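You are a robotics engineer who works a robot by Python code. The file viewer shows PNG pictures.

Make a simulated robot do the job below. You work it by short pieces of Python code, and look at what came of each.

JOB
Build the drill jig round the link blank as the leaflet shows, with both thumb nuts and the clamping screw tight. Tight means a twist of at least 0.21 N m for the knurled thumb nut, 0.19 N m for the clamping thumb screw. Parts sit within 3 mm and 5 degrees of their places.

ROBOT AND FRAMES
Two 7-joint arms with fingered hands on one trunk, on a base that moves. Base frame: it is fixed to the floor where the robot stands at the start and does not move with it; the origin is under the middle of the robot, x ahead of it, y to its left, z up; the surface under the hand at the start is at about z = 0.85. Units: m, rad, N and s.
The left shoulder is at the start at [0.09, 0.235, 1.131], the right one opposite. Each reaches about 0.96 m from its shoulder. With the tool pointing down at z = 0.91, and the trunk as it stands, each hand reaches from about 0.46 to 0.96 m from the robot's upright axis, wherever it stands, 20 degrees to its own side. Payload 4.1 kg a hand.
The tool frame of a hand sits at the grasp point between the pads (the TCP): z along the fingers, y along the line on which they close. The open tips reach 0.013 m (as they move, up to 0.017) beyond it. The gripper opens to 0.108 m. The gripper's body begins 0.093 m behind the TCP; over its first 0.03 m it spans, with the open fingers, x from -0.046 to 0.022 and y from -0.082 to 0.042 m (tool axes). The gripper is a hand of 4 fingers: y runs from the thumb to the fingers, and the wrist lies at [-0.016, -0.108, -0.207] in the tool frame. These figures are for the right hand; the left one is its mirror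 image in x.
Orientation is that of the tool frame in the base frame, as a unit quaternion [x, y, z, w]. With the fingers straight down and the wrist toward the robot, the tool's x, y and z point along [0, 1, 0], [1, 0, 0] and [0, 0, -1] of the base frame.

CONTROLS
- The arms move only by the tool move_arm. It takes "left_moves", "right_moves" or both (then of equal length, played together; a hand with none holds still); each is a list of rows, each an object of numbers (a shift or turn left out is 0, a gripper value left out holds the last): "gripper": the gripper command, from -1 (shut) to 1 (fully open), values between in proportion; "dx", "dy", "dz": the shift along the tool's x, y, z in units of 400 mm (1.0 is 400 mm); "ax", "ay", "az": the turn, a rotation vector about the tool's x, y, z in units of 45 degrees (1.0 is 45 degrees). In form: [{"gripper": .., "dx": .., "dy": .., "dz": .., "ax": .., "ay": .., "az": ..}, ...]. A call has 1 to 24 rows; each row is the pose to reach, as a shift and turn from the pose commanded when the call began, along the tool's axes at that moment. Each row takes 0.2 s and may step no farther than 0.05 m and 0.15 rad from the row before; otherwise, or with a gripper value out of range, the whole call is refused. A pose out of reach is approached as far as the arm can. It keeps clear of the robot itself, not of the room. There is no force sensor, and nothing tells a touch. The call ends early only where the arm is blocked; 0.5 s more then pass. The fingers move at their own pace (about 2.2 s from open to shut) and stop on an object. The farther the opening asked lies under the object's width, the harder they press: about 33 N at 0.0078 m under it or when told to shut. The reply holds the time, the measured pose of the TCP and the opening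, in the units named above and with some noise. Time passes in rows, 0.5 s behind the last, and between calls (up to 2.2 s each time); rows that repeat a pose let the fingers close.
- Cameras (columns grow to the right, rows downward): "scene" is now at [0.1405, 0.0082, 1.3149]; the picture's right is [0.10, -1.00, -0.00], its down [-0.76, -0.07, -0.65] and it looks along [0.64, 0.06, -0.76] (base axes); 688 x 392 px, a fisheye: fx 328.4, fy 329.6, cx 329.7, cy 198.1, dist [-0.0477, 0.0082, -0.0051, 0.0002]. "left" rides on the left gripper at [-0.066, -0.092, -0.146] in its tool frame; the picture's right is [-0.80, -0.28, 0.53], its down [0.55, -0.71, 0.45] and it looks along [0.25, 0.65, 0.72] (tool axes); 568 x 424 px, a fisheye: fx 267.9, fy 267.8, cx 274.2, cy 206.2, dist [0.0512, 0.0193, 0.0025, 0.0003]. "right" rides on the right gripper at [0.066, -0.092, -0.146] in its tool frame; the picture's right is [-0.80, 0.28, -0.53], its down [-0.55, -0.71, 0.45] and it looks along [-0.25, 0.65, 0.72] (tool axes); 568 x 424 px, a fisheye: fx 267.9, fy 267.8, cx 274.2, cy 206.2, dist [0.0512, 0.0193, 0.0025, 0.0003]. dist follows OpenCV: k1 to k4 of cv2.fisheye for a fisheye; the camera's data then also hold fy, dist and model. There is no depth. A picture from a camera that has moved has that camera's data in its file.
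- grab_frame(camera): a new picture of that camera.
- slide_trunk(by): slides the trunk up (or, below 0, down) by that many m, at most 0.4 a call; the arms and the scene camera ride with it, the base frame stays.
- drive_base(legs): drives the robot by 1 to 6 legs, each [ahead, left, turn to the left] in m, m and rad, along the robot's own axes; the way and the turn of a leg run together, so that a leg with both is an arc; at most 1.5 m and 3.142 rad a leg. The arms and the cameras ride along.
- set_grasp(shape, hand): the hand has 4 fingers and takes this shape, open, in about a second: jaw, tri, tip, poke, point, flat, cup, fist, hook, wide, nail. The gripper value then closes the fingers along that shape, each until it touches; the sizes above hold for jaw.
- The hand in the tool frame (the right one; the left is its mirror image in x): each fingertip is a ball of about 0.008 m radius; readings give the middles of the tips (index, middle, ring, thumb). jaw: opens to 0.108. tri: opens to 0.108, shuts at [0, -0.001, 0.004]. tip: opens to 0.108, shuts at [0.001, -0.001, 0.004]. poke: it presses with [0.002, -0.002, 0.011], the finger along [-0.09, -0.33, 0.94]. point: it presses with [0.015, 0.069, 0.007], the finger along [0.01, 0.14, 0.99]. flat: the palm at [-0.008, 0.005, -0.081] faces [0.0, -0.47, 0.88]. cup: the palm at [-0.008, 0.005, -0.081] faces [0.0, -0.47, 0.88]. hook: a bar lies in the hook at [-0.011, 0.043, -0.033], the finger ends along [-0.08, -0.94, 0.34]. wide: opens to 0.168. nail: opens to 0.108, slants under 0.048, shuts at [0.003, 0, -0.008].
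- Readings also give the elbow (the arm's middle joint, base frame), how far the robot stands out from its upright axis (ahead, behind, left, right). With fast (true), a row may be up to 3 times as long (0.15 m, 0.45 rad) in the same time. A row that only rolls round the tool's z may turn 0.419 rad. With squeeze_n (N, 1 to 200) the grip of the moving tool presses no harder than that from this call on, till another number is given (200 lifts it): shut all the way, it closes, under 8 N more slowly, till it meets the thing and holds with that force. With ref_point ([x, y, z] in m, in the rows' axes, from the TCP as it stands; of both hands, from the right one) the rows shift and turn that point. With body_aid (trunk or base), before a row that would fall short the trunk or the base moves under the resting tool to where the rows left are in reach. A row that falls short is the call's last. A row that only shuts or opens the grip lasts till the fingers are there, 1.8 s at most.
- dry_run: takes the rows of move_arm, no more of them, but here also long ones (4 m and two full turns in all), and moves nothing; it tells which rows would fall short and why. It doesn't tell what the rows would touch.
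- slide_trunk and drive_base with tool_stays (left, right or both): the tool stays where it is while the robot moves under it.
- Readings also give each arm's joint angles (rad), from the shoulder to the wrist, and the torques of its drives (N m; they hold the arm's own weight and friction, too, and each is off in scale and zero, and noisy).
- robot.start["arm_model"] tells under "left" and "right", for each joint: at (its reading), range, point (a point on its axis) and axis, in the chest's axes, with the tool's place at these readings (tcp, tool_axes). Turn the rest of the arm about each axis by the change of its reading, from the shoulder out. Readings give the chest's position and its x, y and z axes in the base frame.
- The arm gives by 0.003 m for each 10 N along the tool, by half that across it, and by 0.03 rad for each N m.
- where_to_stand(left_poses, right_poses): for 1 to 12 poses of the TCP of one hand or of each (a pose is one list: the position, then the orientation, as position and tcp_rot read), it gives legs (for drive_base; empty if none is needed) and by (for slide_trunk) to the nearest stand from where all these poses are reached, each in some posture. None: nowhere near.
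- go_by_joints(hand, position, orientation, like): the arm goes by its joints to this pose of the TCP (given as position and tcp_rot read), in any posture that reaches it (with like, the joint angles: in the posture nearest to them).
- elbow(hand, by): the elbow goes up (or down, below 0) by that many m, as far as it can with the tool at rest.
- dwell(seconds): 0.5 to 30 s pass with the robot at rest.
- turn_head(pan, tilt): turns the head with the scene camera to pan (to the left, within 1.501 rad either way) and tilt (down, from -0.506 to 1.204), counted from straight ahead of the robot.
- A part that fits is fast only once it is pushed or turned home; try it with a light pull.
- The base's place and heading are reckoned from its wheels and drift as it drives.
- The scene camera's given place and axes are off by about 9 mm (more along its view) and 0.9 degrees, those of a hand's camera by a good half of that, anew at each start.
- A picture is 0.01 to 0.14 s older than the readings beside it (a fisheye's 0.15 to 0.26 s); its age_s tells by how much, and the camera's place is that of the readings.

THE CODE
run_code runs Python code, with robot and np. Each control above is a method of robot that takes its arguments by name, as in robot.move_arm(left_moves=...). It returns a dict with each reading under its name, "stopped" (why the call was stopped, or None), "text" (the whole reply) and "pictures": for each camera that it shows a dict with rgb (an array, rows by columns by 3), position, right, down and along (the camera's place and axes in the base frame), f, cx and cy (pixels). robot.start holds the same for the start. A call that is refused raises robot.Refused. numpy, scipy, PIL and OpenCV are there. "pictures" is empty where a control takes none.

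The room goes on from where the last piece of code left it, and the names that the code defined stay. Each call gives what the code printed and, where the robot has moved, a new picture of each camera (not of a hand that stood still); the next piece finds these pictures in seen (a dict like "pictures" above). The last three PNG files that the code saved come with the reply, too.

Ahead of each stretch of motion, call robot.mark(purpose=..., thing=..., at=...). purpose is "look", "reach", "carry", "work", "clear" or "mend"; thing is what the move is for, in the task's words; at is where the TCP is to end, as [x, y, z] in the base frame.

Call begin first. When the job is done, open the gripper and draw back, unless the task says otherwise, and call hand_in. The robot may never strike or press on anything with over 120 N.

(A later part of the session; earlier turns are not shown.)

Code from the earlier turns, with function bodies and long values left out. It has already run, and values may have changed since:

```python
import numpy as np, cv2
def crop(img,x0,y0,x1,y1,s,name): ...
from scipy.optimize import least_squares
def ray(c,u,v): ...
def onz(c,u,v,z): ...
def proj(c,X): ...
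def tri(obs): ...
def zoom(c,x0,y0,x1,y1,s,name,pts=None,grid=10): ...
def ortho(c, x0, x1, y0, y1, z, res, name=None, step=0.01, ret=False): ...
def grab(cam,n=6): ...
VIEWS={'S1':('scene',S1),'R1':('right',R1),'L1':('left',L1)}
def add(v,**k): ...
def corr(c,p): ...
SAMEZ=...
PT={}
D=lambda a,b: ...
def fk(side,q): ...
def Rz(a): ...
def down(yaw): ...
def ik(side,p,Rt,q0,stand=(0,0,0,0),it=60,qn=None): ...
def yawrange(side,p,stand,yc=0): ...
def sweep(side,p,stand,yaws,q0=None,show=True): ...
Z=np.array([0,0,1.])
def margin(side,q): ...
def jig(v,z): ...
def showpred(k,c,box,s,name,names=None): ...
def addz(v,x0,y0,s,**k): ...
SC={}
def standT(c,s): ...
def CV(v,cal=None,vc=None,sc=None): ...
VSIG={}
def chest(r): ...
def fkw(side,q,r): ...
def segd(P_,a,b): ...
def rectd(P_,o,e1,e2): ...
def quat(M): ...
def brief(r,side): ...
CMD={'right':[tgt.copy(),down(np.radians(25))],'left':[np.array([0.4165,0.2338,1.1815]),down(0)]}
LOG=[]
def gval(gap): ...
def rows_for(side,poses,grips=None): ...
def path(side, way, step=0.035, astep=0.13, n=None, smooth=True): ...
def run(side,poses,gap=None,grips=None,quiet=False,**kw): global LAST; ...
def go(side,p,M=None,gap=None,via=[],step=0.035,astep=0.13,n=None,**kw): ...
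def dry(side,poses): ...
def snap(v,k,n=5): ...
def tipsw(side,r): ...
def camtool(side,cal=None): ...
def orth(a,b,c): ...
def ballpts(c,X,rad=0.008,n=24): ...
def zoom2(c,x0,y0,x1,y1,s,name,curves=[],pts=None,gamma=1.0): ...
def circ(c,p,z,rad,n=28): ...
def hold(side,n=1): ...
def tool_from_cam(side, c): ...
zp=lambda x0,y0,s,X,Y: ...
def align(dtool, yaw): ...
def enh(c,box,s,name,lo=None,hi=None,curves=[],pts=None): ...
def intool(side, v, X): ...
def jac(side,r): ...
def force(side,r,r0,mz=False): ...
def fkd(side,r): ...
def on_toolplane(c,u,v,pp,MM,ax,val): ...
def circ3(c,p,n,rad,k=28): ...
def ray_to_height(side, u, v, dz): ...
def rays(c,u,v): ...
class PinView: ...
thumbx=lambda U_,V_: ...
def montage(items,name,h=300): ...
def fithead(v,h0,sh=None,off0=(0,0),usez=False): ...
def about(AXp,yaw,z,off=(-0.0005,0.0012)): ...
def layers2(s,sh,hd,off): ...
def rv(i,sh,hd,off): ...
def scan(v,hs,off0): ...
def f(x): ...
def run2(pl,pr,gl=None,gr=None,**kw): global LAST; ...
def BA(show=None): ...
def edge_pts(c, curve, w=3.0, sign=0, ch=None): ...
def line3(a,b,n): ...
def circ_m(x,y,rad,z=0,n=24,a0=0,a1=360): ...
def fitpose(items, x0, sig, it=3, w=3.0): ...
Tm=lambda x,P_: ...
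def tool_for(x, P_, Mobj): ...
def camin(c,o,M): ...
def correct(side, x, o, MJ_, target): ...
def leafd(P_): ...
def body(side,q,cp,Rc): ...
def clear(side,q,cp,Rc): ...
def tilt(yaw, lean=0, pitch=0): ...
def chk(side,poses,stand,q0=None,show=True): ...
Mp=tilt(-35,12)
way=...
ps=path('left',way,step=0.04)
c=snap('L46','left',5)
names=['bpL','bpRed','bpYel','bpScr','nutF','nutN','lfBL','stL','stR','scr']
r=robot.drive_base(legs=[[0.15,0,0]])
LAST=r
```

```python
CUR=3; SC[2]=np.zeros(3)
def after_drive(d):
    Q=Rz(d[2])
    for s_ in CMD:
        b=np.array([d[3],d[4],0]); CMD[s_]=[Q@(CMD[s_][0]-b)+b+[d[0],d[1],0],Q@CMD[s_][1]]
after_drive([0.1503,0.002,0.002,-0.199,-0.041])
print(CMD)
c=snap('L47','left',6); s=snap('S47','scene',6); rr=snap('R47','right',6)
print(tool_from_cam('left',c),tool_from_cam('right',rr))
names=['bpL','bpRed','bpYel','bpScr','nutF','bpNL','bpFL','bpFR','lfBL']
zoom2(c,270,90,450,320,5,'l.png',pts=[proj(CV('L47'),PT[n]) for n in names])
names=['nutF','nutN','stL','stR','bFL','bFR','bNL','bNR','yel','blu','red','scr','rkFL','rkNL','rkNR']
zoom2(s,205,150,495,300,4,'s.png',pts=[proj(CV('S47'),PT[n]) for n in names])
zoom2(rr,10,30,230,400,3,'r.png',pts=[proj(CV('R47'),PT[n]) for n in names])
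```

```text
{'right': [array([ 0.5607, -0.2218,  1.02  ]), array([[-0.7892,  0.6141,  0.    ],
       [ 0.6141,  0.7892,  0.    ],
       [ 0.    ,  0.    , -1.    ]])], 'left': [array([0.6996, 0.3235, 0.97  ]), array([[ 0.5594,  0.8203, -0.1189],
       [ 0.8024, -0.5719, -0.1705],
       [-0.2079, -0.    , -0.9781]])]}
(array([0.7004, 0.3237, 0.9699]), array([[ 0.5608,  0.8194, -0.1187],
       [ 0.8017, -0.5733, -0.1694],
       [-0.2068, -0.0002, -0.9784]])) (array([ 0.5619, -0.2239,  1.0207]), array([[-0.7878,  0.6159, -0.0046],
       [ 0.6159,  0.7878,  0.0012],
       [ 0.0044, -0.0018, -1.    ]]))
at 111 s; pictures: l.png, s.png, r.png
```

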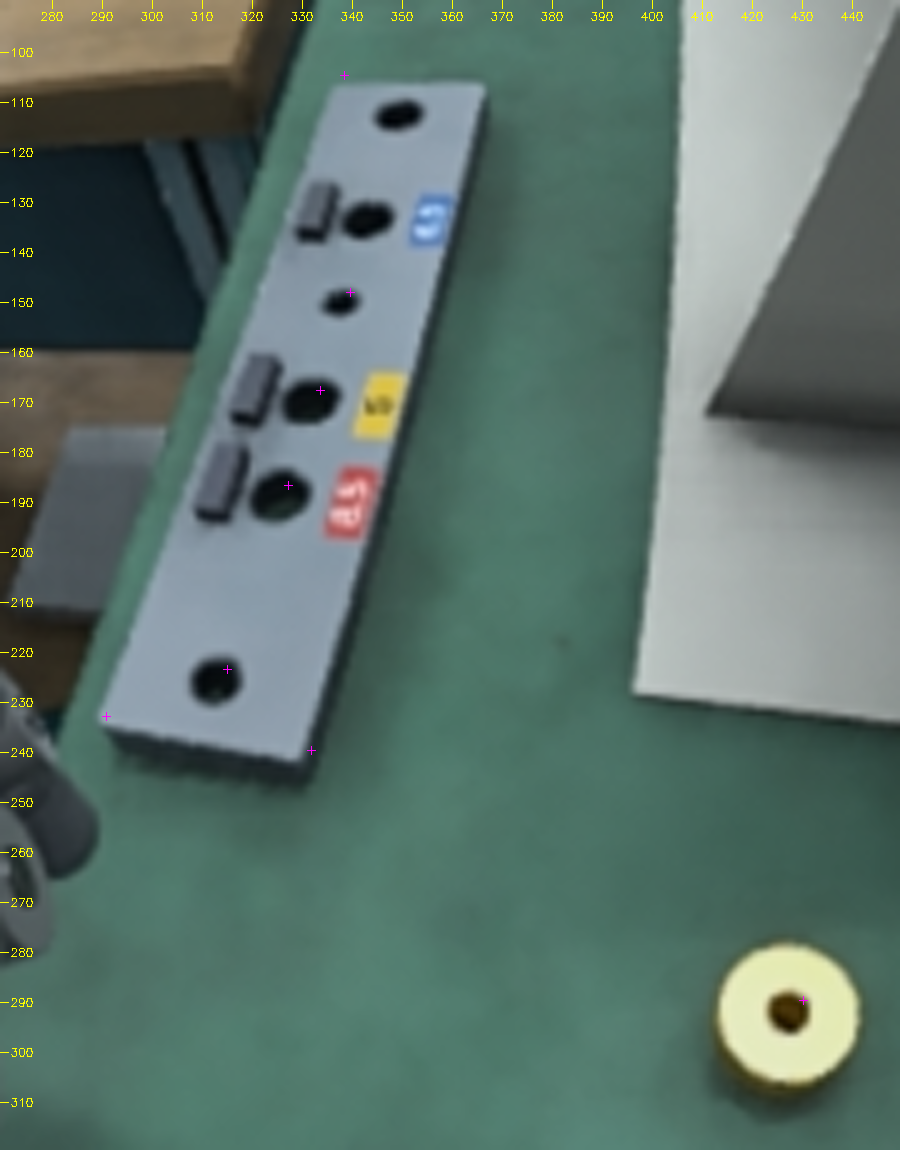

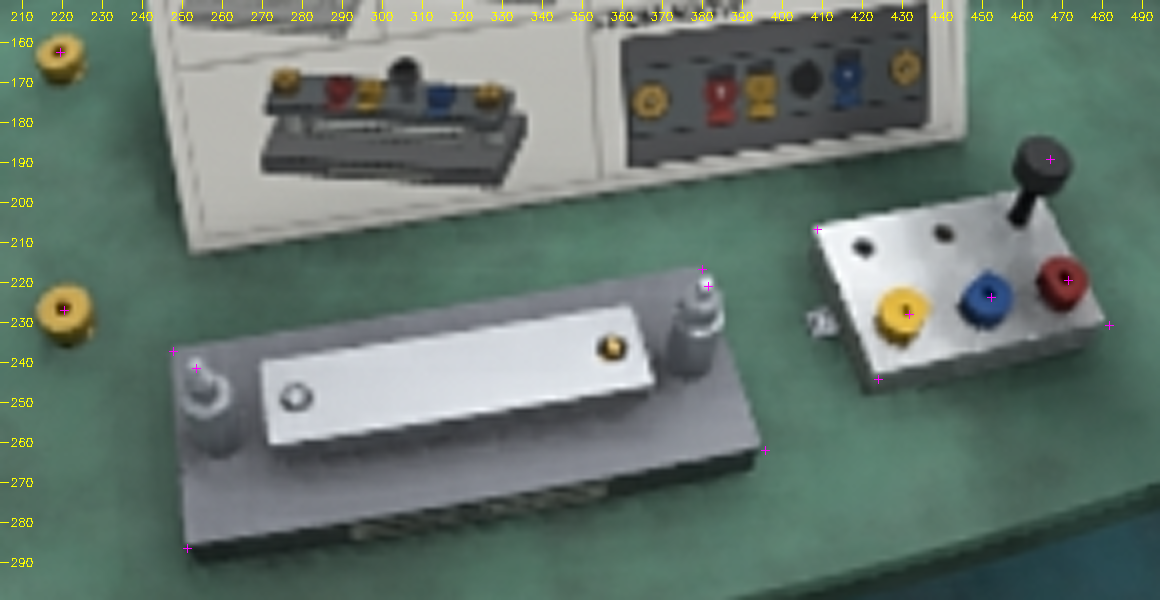

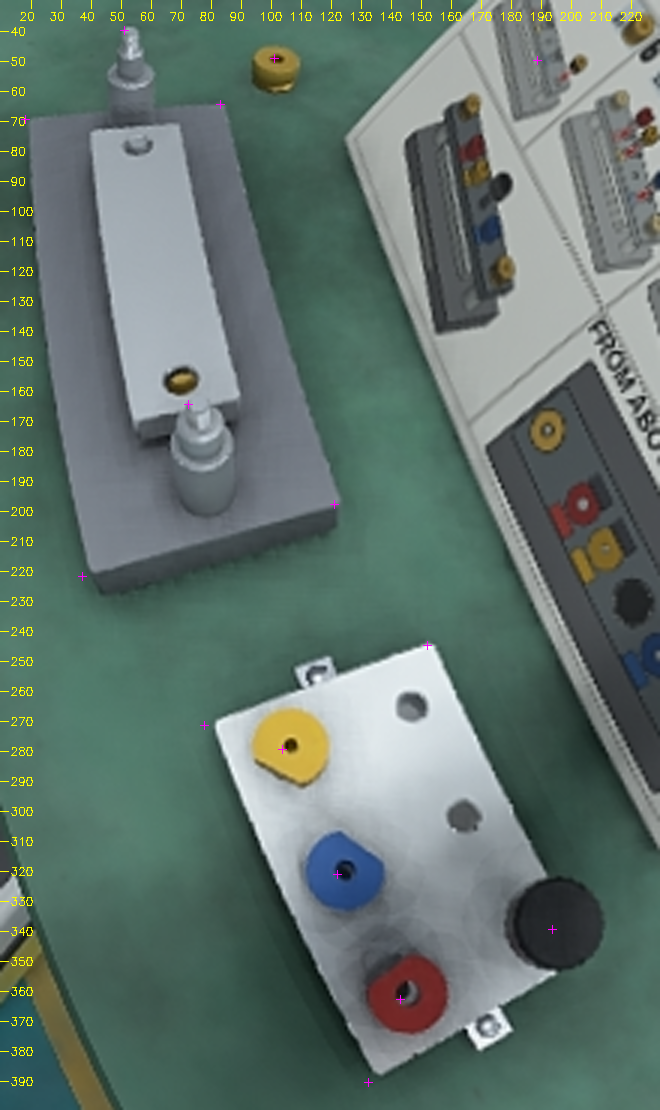

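```python
PT2={k:v.copy() for k,v in PT.items()}
addz('L47',270,90,5,bpL=(216,680),bpRed=(280,495),bpYel=(311,401),bpScr=(341,302),nutF=(789,1012),bpNL=(305,763,0.5),bpFL=(99,720,0.6),bpFR=(335,85,0.6),bpBlu=(368,219),bpR=(399,115),bpNR=(486,84,0.6))
addz('L46',200,60,4,bpBlu=(278,241,0.5),bpR=(317,172,0.5),bpNR=(377,149,0.6))
addz('S47',205,150,4,nutF=(60,51,0.5),nutN=(63,308,0.5),bNL=(185,543,0.5),bNR=(761,448,0.5),rkFL=(813,226,0.5),rkNL=(873,376,0.5),rkNR=(1104,319,0.6),yel=(905,311,0.5),blu=(988,294,0.5),red=(1066,277,0.5))
addz('R47',10,30,3,nutN=(277,59,0.5),yel=(291,745),blu=(345,870),red=(406,992),rkFL=(434,644,0.5),rkNL=(215,722,0.5),rkNR=(379,1075,0.5),bNR=(90,572,0.5),bFR=(339,502,0.5),bFL=(226,103,0.6))
for g in SAMEZ:
    if 'bpL' in g: g+= ['bpBlu','bpR','bpNR']
print(SAMEZ)
for n,uv in(('bpBlu',(368,219)),('bpR',(399,115)),('bpNR',(486,84))): PT[n]=onz(CV('L47'),*zp(270,90,5,*uv),0.8603)
BA(['bpL','bpRed','bpYel','bpScr','bpBlu','bpR','bpNL','bpFL','bpFR','bpNR','nutF','nutN','stL','stR','yel','blu','red','scr'])
Vb=PT['bpL']-PT['bpR']; Vb[2]=0; print(np.linalg.norm(Vb)); Vb/=np.linalg.norm(Vb); Ub=np.cross(Vb,Z); BC=(PT['bpL']+PT['bpR'])/2
print(BC,np.degrees(np.arctan2(Ub[1],Ub[0])))
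for n in['bpL','bpRed','bpYel','bpScr','bpBlu','bpR','bpNL','bpFL','bpFR','bpNR']: print(n,np.round([(PT[n]-BC)@Ub*1000,(PT[n]-BC)@Vb*1000],1))
```

```text
[['nutF', 'nutN'], ['lkL', 'lkR', 'lkFL', 'lkFR', 'lkNR', 'lkNL'], ['lfBL', 'lfBR'], ['lfTL', 'lfTR'], ['rkFL', 'rkNL', 'rkNR', 'rkH'], ['yel', 'blu', 'red'], ['bFL', 'bFR', 'bNR', 'bNL', 'hL', 'hR'], ['stL', 'stR'], ['bpNL', 'bpFL', 'bpL', 'bpRed', 'bpYel', 'bpScr', 'bpFR', 'lkL', 'bpBlu', 'bpR', 'bpNR']]
rms 0.5262399552225292
scene [ 14.5  -6.7   8.1 -10.6  -0.5  -2.8] [1.4 1.4 1.2 2.1 1.9 1.4]
right [ 0.1 -0.2 -6.9 -2.9 -6.7 -5.4] [0.6 0.5 0.8 1.3 1.3 1.2]
left [ 1.5  2.1  0.2 -3.2  5.8 -0.4] [0.6 0.6 0.8 1.5 1.3 1.2]
stand 1 [1.6 3.5 2.9]
stand 2 [2.1 1.2 2.1]
bpL [0.7455 0.2481 0.86  ] [1.  0.8 0.9]
bpRed [0.7593 0.1954 0.86  ] [1.  0.8 0.9]
bpYel [0.7672 0.1645 0.86  ] [1.  0.9 0.9]
bpScr [0.777  0.1288 0.86  ] [1.1 0.9 0.9]
bpBlu [0.7856 0.0953 0.86  ] [1.1 1.2 0.9]
bpR [0.7988 0.0466 0.86  ] [1.2 1.3 0.9]
bpNL [0.7158 0.2577 0.86  ] [1.  0.8 0.9]
bpFL [0.7652 0.2712 0.86  ] [1.1 0.9 0.9]
bpFR [0.8278 0.0361 0.86  ] [1.2 1.2 0.9]
bpNR [0.7778 0.0242 0.86  ] [1.4 1.6 0.9]
nutF [0.6001 0.2636 0.8623] [0.8 0.7 0.9]
nutN [0.4277 0.2034 0.8623] [0.8 0.8 0.8]
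stL [0.364  0.1058 0.9316] [0.8 0.8 0.8]
stR [ 0.4251 -0.0944  0.9314] [0.7 0.7 0.8]
yel [ 0.4541 -0.1953  0.8821] [0.8 0.7 0.8]
blu [ 0.4672 -0.2382  0.8821] [0.8 0.7 0.9]
red [ 0.4802 -0.2811  0.8821] [0.8 0.7 0.9]
scr [ 0.5259 -0.2671  0.9178] [0.9 0.8 1. ]
0.20847688416012844
[0.7721 0.1473 0.86  ] 14.829939728090912
bpL [  0.  104.2]
bpRed [-0.1 49.8]
bpYel [-0.4 17.9]
bpScr [ -0.  -19.1]
bpBlu [ -0.2 -53.7]
bpR [   0.  -104.2]
bpNL [-26.2 121.1]
bpFL [ 25.  121.5]
bpFR [  25.3 -121.8]
bpNR [ -26.1 -120.4]
at 111 s; pictures: none, as the robot has not moved
```

```python
tipP=np.array([-0.0027,0.0002,0.003]); Mp=CMD['left'][1]
hov=PT['bpL']+[0,0,0.017]-Mp@tipP
robot.mark(purpose='reach',thing='bush plate',at=(hov-[0,0,0.014]).tolist())
ps=path('left',[(hov+[-0.003,0.005,0.02],Mp),(hov,Mp)],step=0.035)
r=run('left',ps+ps[-1:]); rfree=r
print(tipsw('left',r),PT['bpL'])
c=snap('L48','left',5)
zoom2(c,210,170,370,310,6,'l.png',pts=[proj(CV('L48'),PT[n]) for n in ['bpL','bpRed','bpYel','bpNL','bpFL']])
```

```text
t 112.3 stop None cmd [0.7472 0.2509 0.8793] read-cmd mm [-1.7 -3.7  1.2] mrad [-1.4 -0.1 -0.4] gap 0.0 tq [24.46, 11.77, 6.93, 3.04, -0.08, 0.88, -0.03]
[[0.7438 0.2444 0.8781]
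 [0.7538 0.2662 0.9282]
 [0.7608 0.2837 0.9335]
 [0.7448 0.2518 0.9239]] [0.7455 0.2481 0.86  ]
at 112 s; pictures: scene, left, l.png
```

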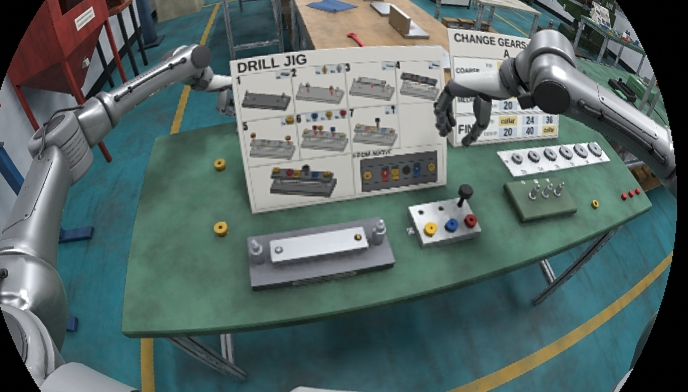

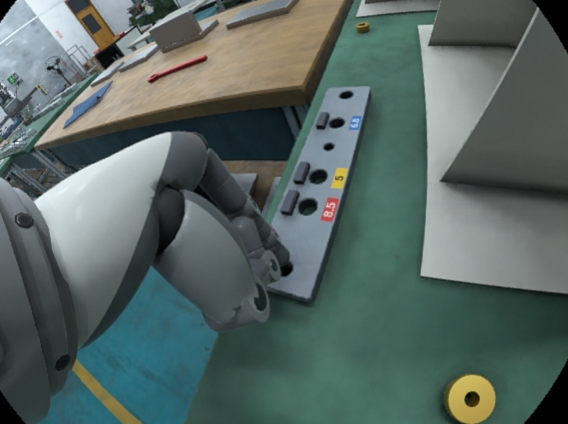

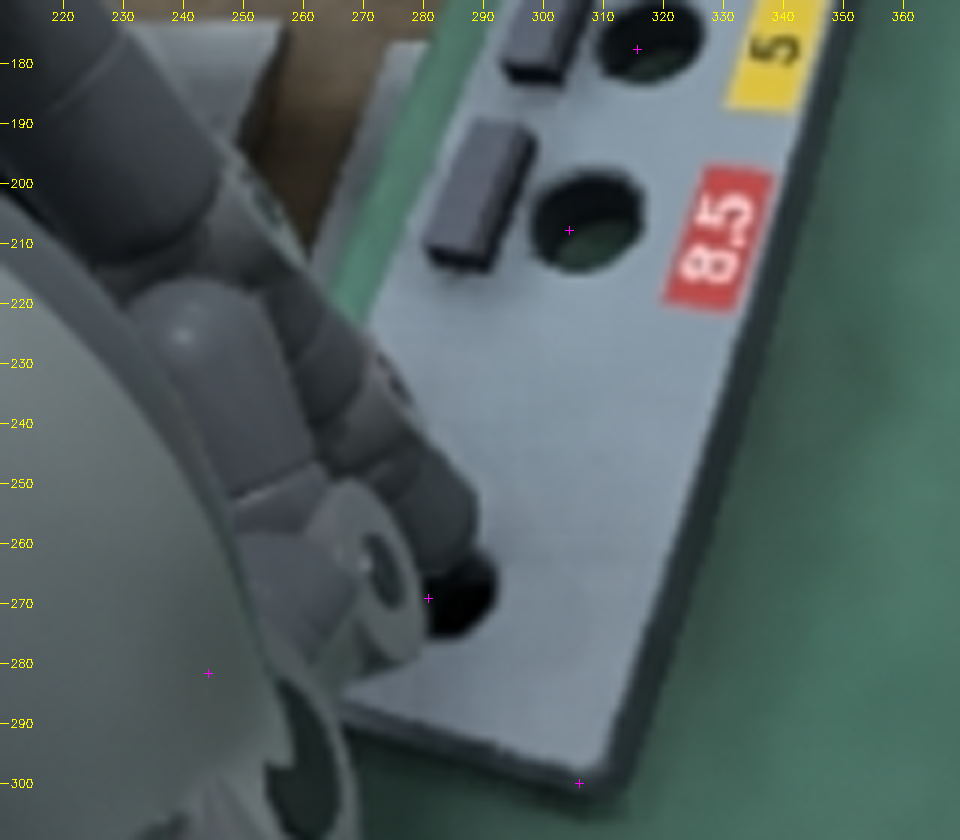

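```python
addz('L48',210,170,6,bpRed=(587,222),bpYel=(651,42,0.5),bpL=(442,592,0.7),bpNL=(603,772,0.6))
addz('L48',0,0,1,nutF=(472.5,399.5,0.7),bpR=(346.5,95.5,0.7))
VSIG['L48']=np.array([.0015]*3+[.002]*3)
BA(['bpL','bpRed'])
ht=intool('left','L48',PT['bpL']); print('hole in tool',ht,'hole - tip (world)',Mp@(ht-tipP))
print('tip px',proj(camtool('left'),tipP), tool_from_cam('left',c)[0]-CMD['left'][0], fkw('left',r['left_joint angles'],r)[0]-CMD['left'][0])
print(r['left_fingertips'],r['chest position'],r['chest axes'])
```

```text
rms 0.5256015121333069
scene [ 14.3  -6.7   8.1 -10.7  -0.3  -2.8] [1.4 1.4 1.2 2.1 1.9 1.4]
right [ 0.1 -0.3 -7.  -2.9 -6.6 -5.4] [0.6 0.5 0.8 1.3 1.3 1.2]
left [ 1.4  2.1  0.1 -3.   5.9 -0.4] [0.6 0.6 0.8 1.5 1.3 1.2]
stand 1 [1.5 3.3 2.9]
stand 2 [2.  1.  2.2]
bpL [0.7454 0.248  0.86  ] [0.9 0.8 0.9]
bpRed [0.759  0.1952 0.8601] [0.9 0.8 0.9]
hole in tool [ 0.0017 -0.0023  0.0193] hole - tip (world) [-0.0015  0.0022 -0.0169]
tip px [275.9699 255.465 ] [-0.0001 -0.0039  0.0004] [-0.0048 -0.0035  0.0034]
[[-0.0027, 0.0002, 0.003], [0.0099, -0.004, -0.0509], [0.0268, -0.0083, -0.0599], [-0.0058, -0.0032, -0.0431]] [-0.043, -0.0386, 1.171] [[1.0, 0.0035, -0.0045], [-0.0035, 1.0, -0.0001], [0.0045, 0.0001, 1.0]]
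at 112 s; pictures: none, as the robot has not moved
```

```python
p=CMD['left'][0]+[-0.001,0.002,-0.0135]
r=run('left',path('left',[(p+[0,0,0.006],Mp),(p,Mp)],step=0.007,smooth=False))
print(force('left',r,rfree),tipsw('left',r)[0],r['left_fingertips'][0])
c=snap('L49','left',5)
zoom2(c,210,170,370,310,6,'l.png',pts=[proj(CV('L49'),PT[n]) for n in ['bpL','bpRed','bpYel','bpNL','bpFL']])
```

```text
t 113.2 stop None cmd [0.7462 0.2529 0.8658] read-cmd mm [-1.1 -2.9  3.7] mrad [ 1.3 -0.9 -0.5] gap 0.0 tq [21.82, 10.92, 5.7, 2.1, -0.21, 0.32, -0.18]
[ 0.6 -1.   3.7] [0.7423 0.2484 0.8686] [-0.0027, -0.0014, 0.0015]
at 113 s; pictures: scene, left, l.png
```

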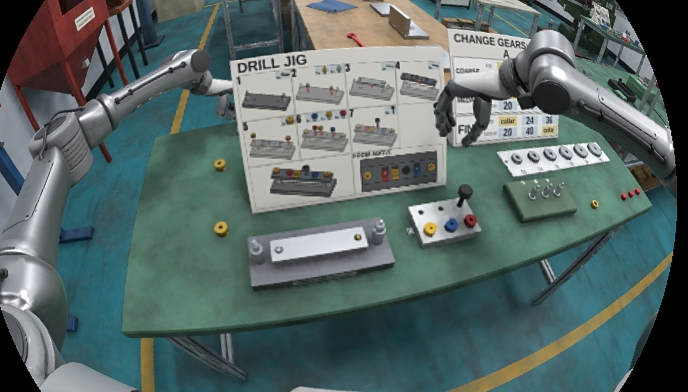

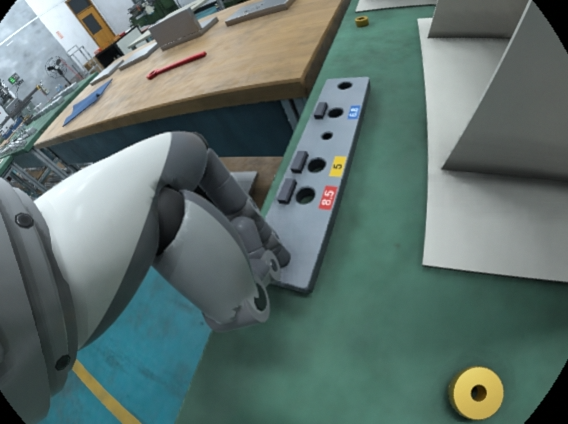

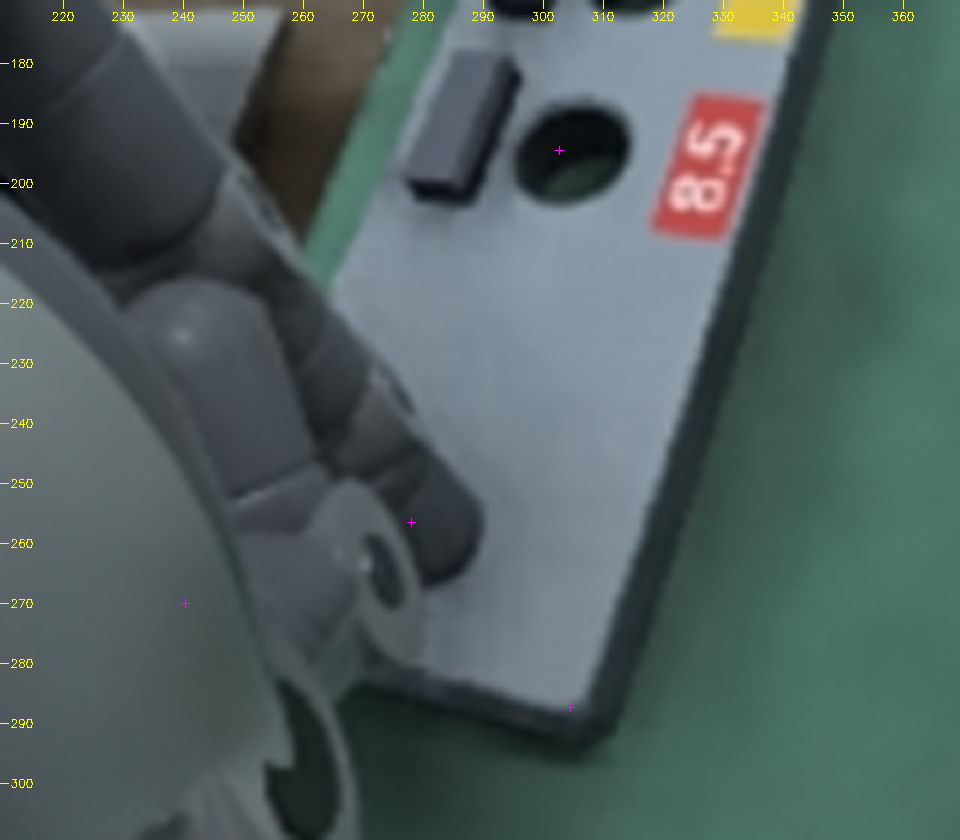

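```python
dv=np.array([np.cos(np.radians(108.5)),np.sin(np.radians(108.5)),0])
p0=CMD['left'][0]+[0,0,-0.0025]; p1=p0+dv*0.208
robot.mark(purpose='work',thing='bush plate',at=p1.tolist())
ts=[0.001,0.007,0.02,0.04,0.062,0.085,0.108,0.131,0.154,0.175,0.192,0.203,0.208]
ps=[(p0+dv*t,Mp) for t in ts]
d=dry('left',ps)
if 'every row' in d['text']:
    r=run('left',ps); print(r['left_fingertips'][0],r['left_joint angles'])
    c=snap('L50','left',5); s=snap('S50','scene',5)
    zoom2(c,200,60,420,320,4,'l.png')
```

```text
every row is in reach
left fingertips at the last pose, as now bent (base frame): [[0.676, 0.445, 0.863], [0.687, 0.466, 0.912], [0.695, 0.484, 0.918], [0.678, 0.452, 0.909]]
t 117.0 stop None cmd [0.6802 0.4501 0.8633] read-cmd mm [ 0.5 -2.6 -1.3] mrad [ 1.3 -0.9 -0.5] gap 0.0 tq [21.91, 15.39, 6.23, 3.13, 0.51, 0.6, -0.07]
[-0.0027, -0.0014, 0.0015] [1.005, 1.096, -0.935, 0.977, 1.99, -1.073, -0.653]
at 117 s; pictures: scene, left, l.png
```

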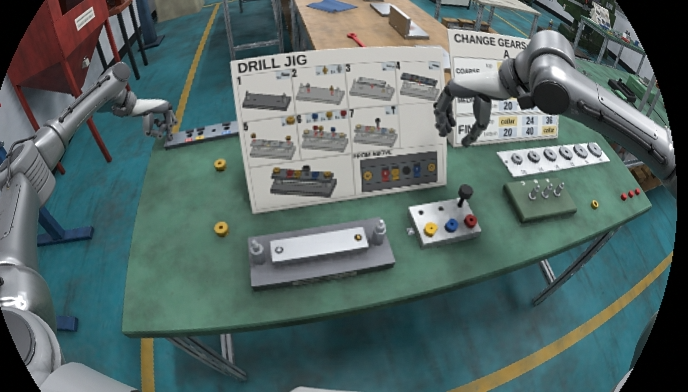

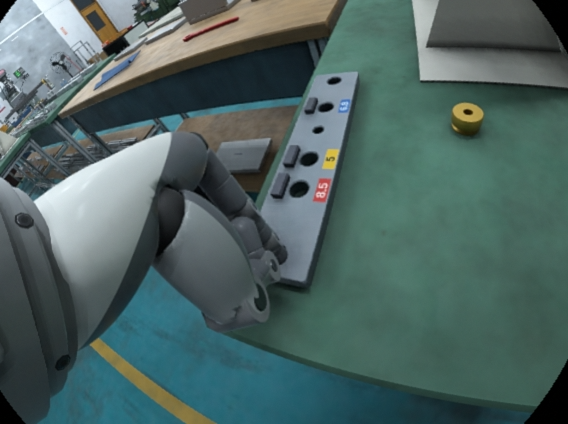

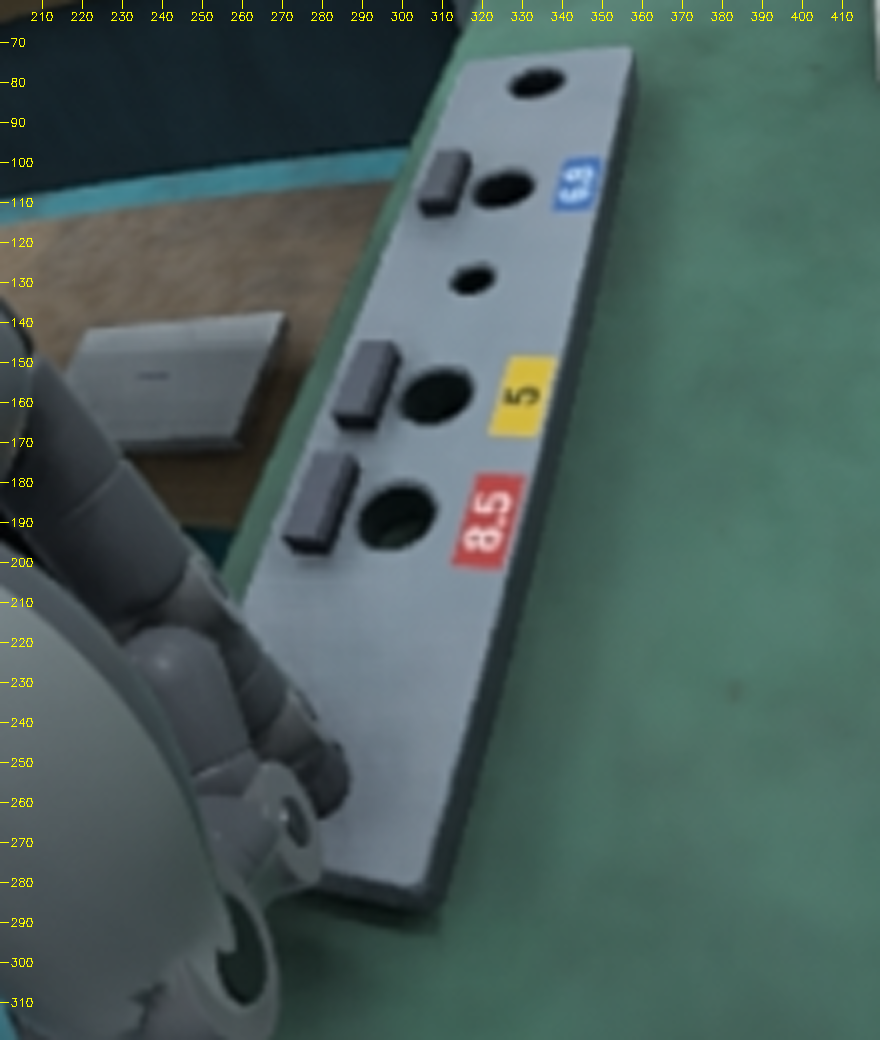

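```python
cL=CV('L50')
pts={'bpRed':(398,517),'bpYel':(437,396),'bpScr':(473,279),'bpBlu':(504,189),'bpR':(537,82),'bpNR':(631,47),'bpNL':(422,884)}
loc={n:np.array([(PT[n]-BC)@Ub,(PT[n]-BC)@Vb,0]) for n in ['bpL','bpRed','bpYel','bpScr','bpBlu','bpR','bpNL','bpFL','bpFR','bpNR']}
def fB(x): return np.concatenate([proj(cL,Rz(x[3])@loc[n]+x[:3])-zp(200,60,4,*uv) for n,uv in pts.items()]+[[(x[2]-0.860)/0.002*0.3]])
s_=least_squares(fB,[0.71,0.345,0.86,0.3]); xb=s_.x; print(xb,np.degrees(xb[3]),np.round(s_.fun,1))
BC2=xb[:3].copy(); BC2[2]=0.860; yb=np.degrees(xb[3]); U2=Rz(xb[3])@[1,0,0]; V2=Rz(xb[3])@[0,1,0]
st3=(-0.047,-0.039,0.002,0.052)
for lean in(0,3,5):
    print(lean); q=chk('left',[(BC2+[0,0,0.06],tilt(yb,lean)),(BC2+[0,0,0.004],tilt(yb,lean))],st3)
zoom2(s,140,90,260,190,8,'s.png',pts=[proj(CV('S50'),Rz(xb[3])@loc[n]+xb[:3]) for n in loc])
print([ (l['cmd'][0],l['r']['left_finger_gap'],l['r']['left_fingertips']) for l in LOG if l['side']=='left'][-16:])
```

```text
[0.7129 0.342  0.8598 0.312 ] 17.87548962446229 [-0.5 -0.6 -0.2 -0.2  0.   0.  -0.2  0.1 -0.1  0.5  0.6  0.1  0.4  0.3 -0. ]
0
[0.713 0.342 0.92 ] err 0.0000 [(0.047, 'cam'), (0.058, 'wrist')] [ 1.15  1.13 -1.29  1.63  0.89 -1.08  1.26]
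[0.713 0.342 0.864] err 0.0000 [(0.059, 'wrist'), (0.07, 'cam')] [ 1.07  1.08 -1.29  1.57  0.8  -1.02  1.29]
3
[0.713 0.342 0.92 ] err 0.0000 [(0.051, 'cam'), (0.067, 'wrist')] [ 1.14  1.15 -1.27  1.63  0.91 -1.03  1.27]
[0.713 0.342 0.864] err 0.0000 [(0.068, 'wrist'), (0.073, 'cam')] [ 1.05  1.1  -1.28  1.58  0.82 -0.97  1.3 ]
5
[0.713 0.342 0.92 ] err 0.0000 [(0.054, 'cam'), (0.073, 'wrist')] [ 1.13  1.16 -1.27  1.63  0.92 -1.    1.28]
[0.713 0.342 0.864] err 0.0000 [(0.074, 'wrist'), (0.075, 'cam')] [ 1.04  1.11 -1.27  1.58  0.83 -0.94  1.31]
[(array([0.5052, 0.2851, 0.915 ]), 0.064, [[-0.0077, 0.0404, 0.0043], [0.0107, 0.0398, 0.0038], [0.0279, 0.0404, 0.0006], [0.0041, -0.0401, 0.003]]), (array([0.5076, 0.2879, 0.8618]), 0.058, [[-0.0072, 0.0369, 0.0041], [0.0099, 0.0381, 0.0034], [0.0266, 0.0372, 0.0001], [0.0046, -0.0376, 0.0029]]), (array([0.5076, 0.2879, 0.8603]), 0.0579, [[-0.0072, 0.0369, 0.0041], [0.0102, 0.0368, 0.004], [0.0266, 0.0372, 0.0001], [0.0046, -0.0376, 0.0029]]), (array([0.5076, 0.2879, 0.8603]), 0.0409, [[-0.0084, 0.0241, 0.0054], [0.0109, 0.0251, 0.0036], [0.0272, 0.022, 0.0009], [0.0038, -0.0339, 0.0042]]), (array([0.5076, 0.2879, 0.8963]), 0.0296, [[-0.0086, 0.0205, 0.0043], [0.0103, 0.0215, 0.0032], [0.0279, 0.0213, 0.0003], [0.0034, -0.0306, 0.0032]]), (array([0.3956, 0.0035, 0.9201]), 0.0296, [[-0.0086, 0.0205, 0.0043], [0.0103, 0.0215, 0.0032], [0.0279, 0.0213, 0.0003], [0.0034, -0.0306, 0.0032]]), (array([0.3967, 0.0053, 0.904 ]), 0.0302, [[-0.0086, 0.0205, 0.0043], [0.0103, 0.0215, 0.0032], [0.0272, 0.022, 0.0004], [0.0034, -0.0306, 0.0032]]), (array([0.3967, 0.0053, 0.891 ]), 0.0308, [[-0.0086, 0.0205, 0.0043], [0.0106, 0.0219, 0.0027], [0.0272, 0.022, 0.0004], [0.0034, -0.0306, 0.0032]]), (array([0.3967, 0.0053, 0.896 ]), 0.0612, [[-0.009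, 0.0377, 0.0034], [0.0099, 0.039, 0.0036], [0.0273, 0.0392, -0.0003], [0.0047, -0.0394, 0.0029]]), (array([0.3967, 0.0053, 0.9534]), 0.0612, [[-0.009, 0.0377, 0.0034], [0.0099, 0.039, 0.0036], [0.0273, 0.0392, -0.0003], [0.0047, -0.0394, 0.0029]]), (array([0.55, 0.32, 0.97]), 0.0612, [[-0.009, 0.0377, 0.0034], [0.0099, 0.039, 0.0036], [0.0273, 0.0392, -0.0003], [0.0047, -0.0394, 0.0029]]), (array([0.7472, 0.2509, 0.8793]), 0.0, [[-0.0027, 0.0002, 0.003], [0.0099, -0.004, -0.0509], [0.0268, -0.0083, -0.0599], [-0.0058, -0.0032, -0.0431]]), (array([0.7462, 0.2529, 0.8658]), 0.0, [[-0.0027, -0.0014, 0.0015], [0.0099, -0.004, -0.0509], [0.0268, -0.0083, -0.0599], [-0.0066, -0.0042, -0.0443]]), (array([0.6802, 0.4501, 0.8633]), 0.0, [[-0.0027, -0.0014, 0.0015], [0.0099, -0.004, -0.0509], [0.0268, -0.0083, -0.0599], [-0.0066, -0.0042, -0.0443]])]
at 117 s; pictures: s.png
```

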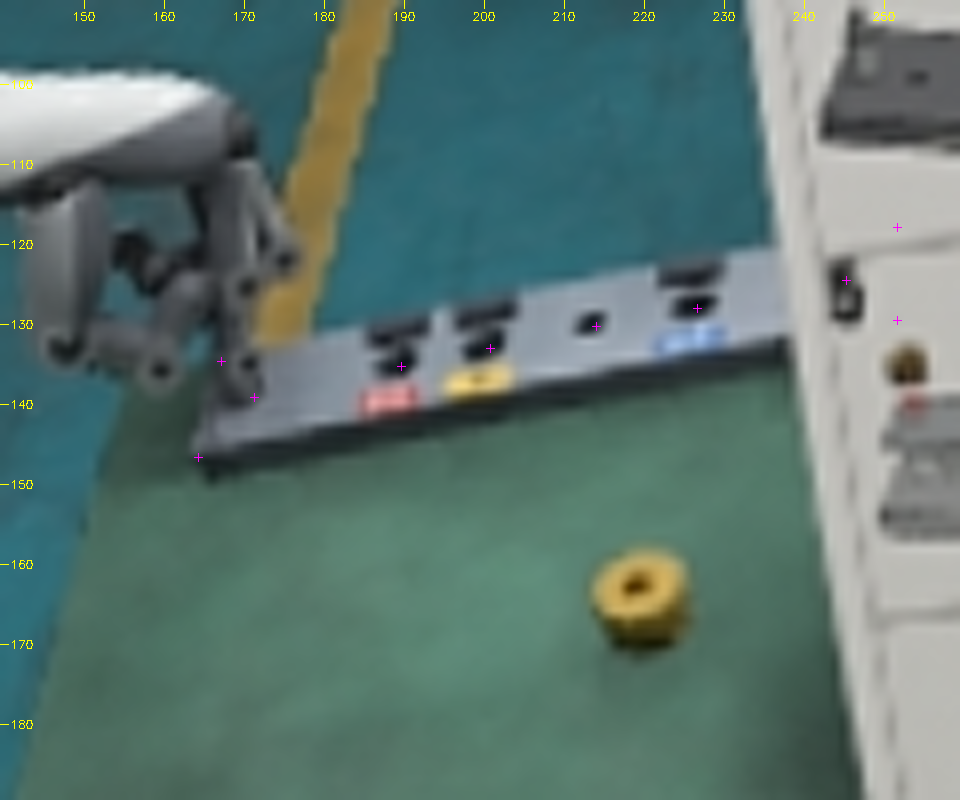

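```python
robot.mark(purpose='reach',thing='bush plate',at=[float(BC2[0]),float(BC2[1]),0.862])
p=CMD['left'][0]
ps=path('left',[(p+[0,0,0.022],Mp),(p+[0.003,-0.012,0.045],Mp)],step=0.025,smooth=False)
r=run('left',ps)
r=robot.set_grasp(shape='jaw',hand='left'); LAST=r
c=r['pictures'].get('left')
Mg=down(np.radians(yb)); pg=BC2-0.004*V2+[0.0005,0.002,0]; pg[2]=0.886
ps=path('left',[(pg+[0,0.01,0.02],tilt(yb-5,1)),(pg,Mg)],step=0.03)
r=run('left',ps+ps[-1:],gap=0.066,squeeze_n=30); rfree=r
c=snap('L51','left',5); s=snap('S51','scene',5)
zoom2(c,100,100,500,400,3,'l.png',pts=[proj(CV('L51'),Rz(xb[3])@loc[n]+BC2) for n in loc])
print(r['left_fingertips'])
```

```text
t 117.9 stop None cmd [0.6832 0.4381 0.9083] read-cmd mm [ 0.2 -4.8 -0.9] mrad [ 1.3 -0.9 -0.5] gap 0.0 tq [21.72, 13.97, 7.06, 2.12, 0.32, 0.54, -0.12]
t 121.8 stop None cmd [0.7147 0.3402 0.886 ] read-cmd mm [-2.4 -3.5 -0.7] mrad [ 2.4  3.2 -1. ] gap 0.0658 tq [21.21, 12.09, 8.19, 2.02, -0.96, 0.42, -0.12]
[[-0.0077, 0.0401, 0.0041], [0.0097, 0.0395, 0.0042], [0.028, 0.0419, -0.0006], [0.0043, -0.0407, 0.0025]]
at 122 s; pictures: scene, left, l.png
```

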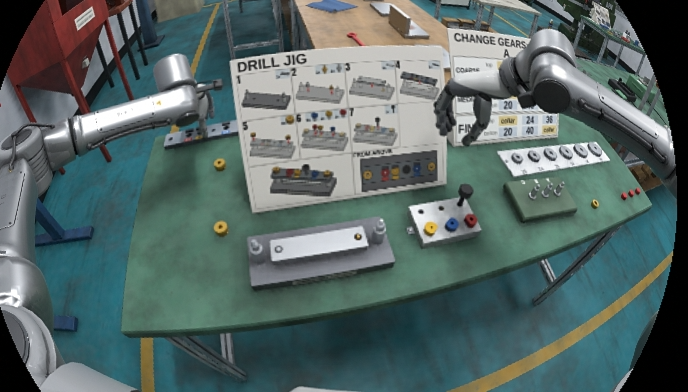

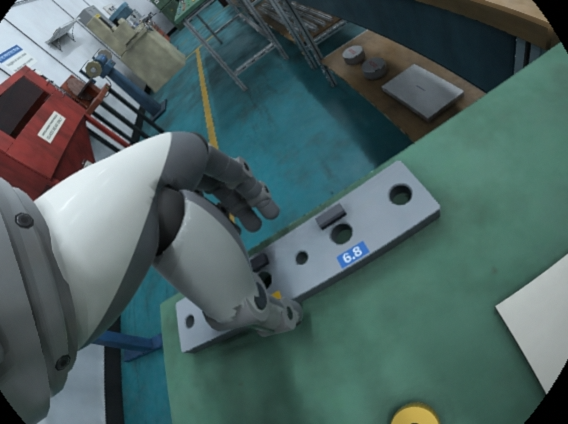

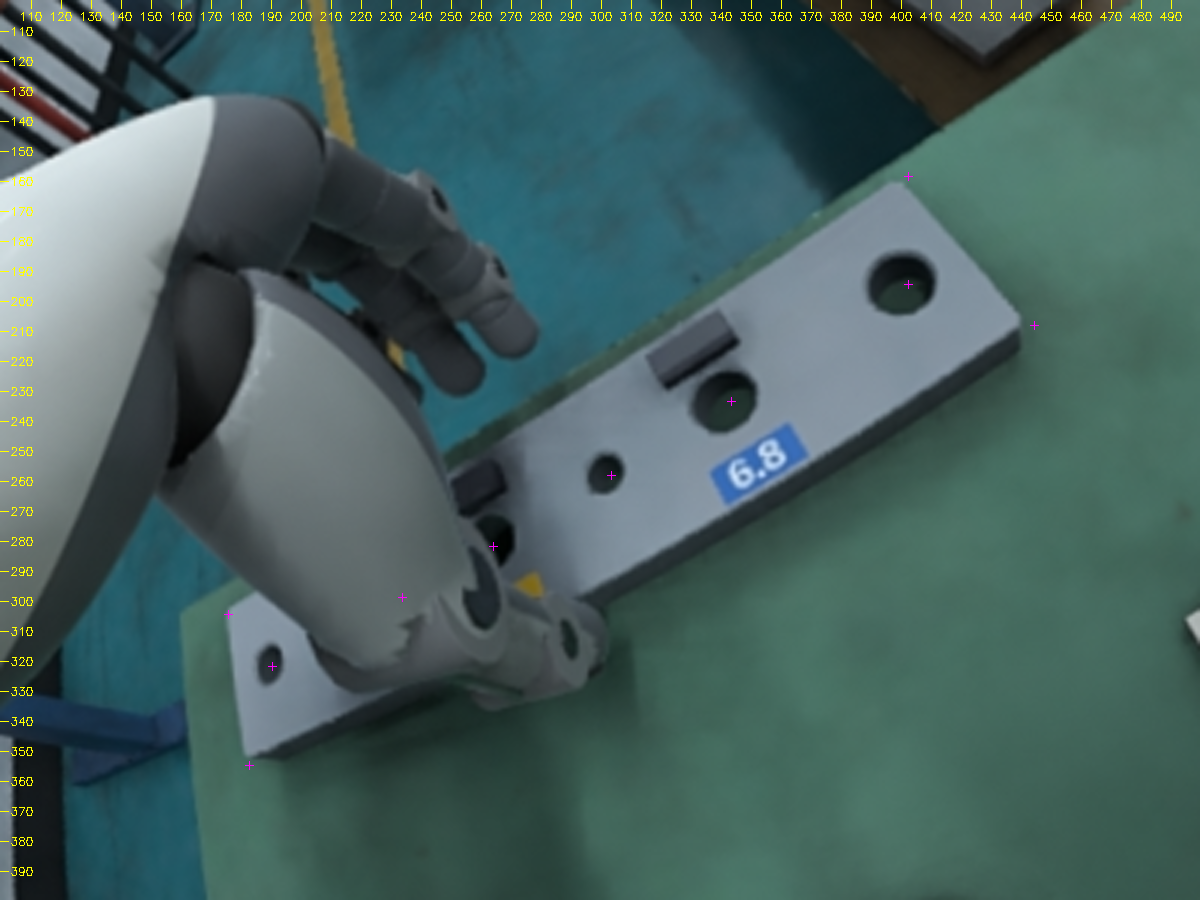

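```python
ct=camtool('left')
PM=dict(L=0.1043,red=0.0498,yel=0.0179,scr=-0.0191,blu=-0.0537,R=-0.1043,rL=0.0062,rR=0.0082,rB=0.008,rS=0.0045,hw=0.025,hl=0.1205)
def plate_curves(P=PM):
    return [circ_m(P['L'],0,P['rL']),circ_m(P['R'],0,P['rR']),circ_m(P['blu'],0,P['rB']),circ_m(P['scr'],0,P['rS'],n=16),
      line3([-0.115,-P['hw'],0],[-0.02,-P['hw'],0],30),line3([-0.115,P['hw'],0],[-0.005,P['hw'],0],30),line3([-P['hl'],-0.02,0],[-P['hl'],0.02,0],14),line3([P['hl'],-0.02,0],[P['hl'],0.02,0],14),line3([0.09,-P['hw'],0],[0.117,-P['hw'],0],8)]
cp={'L':(270,664),'R':(901,284),'blu':(724,402),'scr':(605,473)}
f0=lambda x:np.concatenate([proj(ct,Tm(x,np.array([PM[n],0,0])))-zp(100,100,3,*uv) for n,uv in cp.items()]+[x[3:5]/0.005*0.3])
x=least_squares(f0,[0.004,0,0.025,0,0,0]).x; print(x,f0(x))
pic=VIEWS['L51'][1]
x,sd,rms=fitpose([(ct,pic,plate_curves())],x,np.array([.003,.003,.003,.005,.005,.02]),w=2.0); print(np.round(x*1000,1),np.round(sd*1000,1),rms)
keys=['rL','rR','rB','rS','hw','hl','blu','scr']
data=[]
for cu in plate_curves():
    q,n,m,ok=edge_pts(pic,proj(ct,Tm(x,cu)),2.0); data.append((q,n,ok&(m>2)))
def f1(z):
    P=dict(PM); P.update(zip(keys,z[6:]))
    return np.concatenate([((proj(ct,Tm(z[:6],cu))-q)*n).sum(1)[ok]/0.4 for cu,(q,n,ok) in zip(plate_curves(P),data)]+[z[3:5]/0.005])
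z=least_squares(f1,np.r_[x,[PM[k] for k in keys]],loss='soft_l1',x_scale=0.001).x; print(np.round(z[:6]*1000,1),dict(zip(keys,np.round(z[6:]*1000,2))))
PM.update(zip(keys,z[6:])); xP=z[:6]
zoom2(pic,160,140,460,370,4,'l.png',curves=[proj(ct,Tm(xP,cu)) for cu in plate_curves()])
```

```text
[ 0.0074  0.0016  0.0263 -0.     -0.0013 -0.0005] [-0.0433 -0.0278  0.0209  0.149  -0.1294 -0.4157  0.1413  0.299  -0.     -0.077 ]
[  7.3   1.   25.3 -39.5  -4.    0. ] [0.1 0.1 0.2 4.8 1.8 1. ] 0.4911752118893021
[ 7.5  1.7 26.2 -5.7  0.8 -2.1] {'rL': np.float64(6.07), 'rR': np.float64(8.23), 'rB': np.float64(8.27), 'rS': np.float64(5.13), 'hw': np.float64(25.68), 'hl': np.float64(121.24), 'blu': np.float64(-53.86), 'scr': np.float64(-19.11)}
at 122 s; pictures: l.png
```

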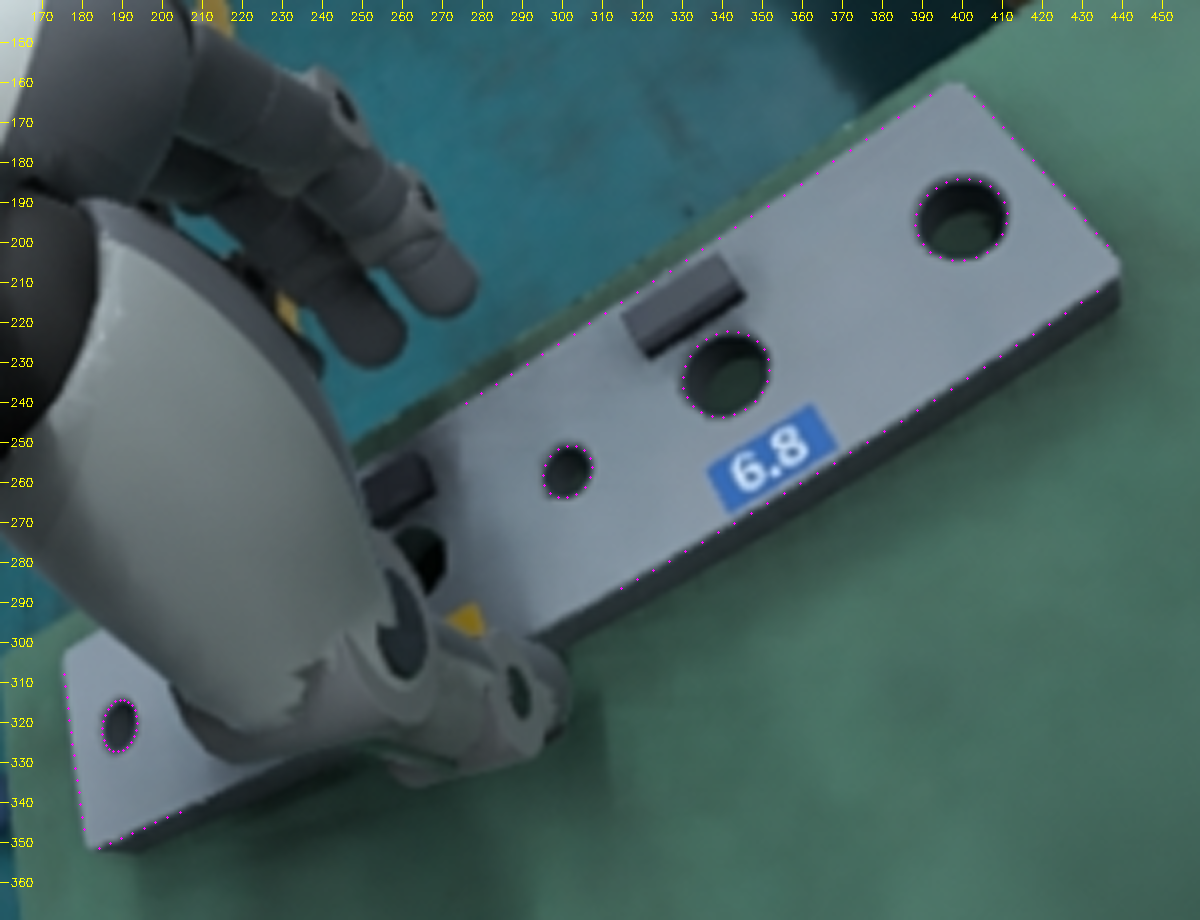

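```python
p=CMD['left'][0]+Mg@[0.003,0.0015,0.0245]
r=run('left',path('left',[(p+[0,0,0.014],Mg),(p,Mg)],step=0.011),gap=0.062)
F=force('left',r,rfree); print(F,r['left_fingertips'])
c=snap('L52','left',4)
x,sd,rms=fitpose([(ct,c,plate_curves())],np.r_[0.0045,0.0002,0.002,0,0,0],np.array([.003,.003,.003,.005,.005,.02]),w=3.0); print(np.round(x*1000,1),rms)
zoom2(c,140,100,480,370,3,'l.png',curves=[proj(ct,Tm(x,cu)) for cu in plate_curves()])
```

```text
t 122.9 stop None cmd [0.7152 0.3435 0.8615] read-cmd mm [-1.9 -3.3  1. ] mrad [1.2 1.6 1.8] gap 0.0614 tq [20.32, 10.85, 7.54, 2.01, -0.73, 0.3, -0.02]
[-0.3  0.1  2. ] [[-0.0092, 0.0393, 0.0039], [0.0092, 0.0378, 0.0043], [0.0283, 0.0391, 0.0004], [0.0041, -0.0387, 0.0032]]
[  3.6  -0.1   3.7 -10.    1.   -3. ] 0.34196364012565145
at 123 s; pictures: scene, left, l.png
```

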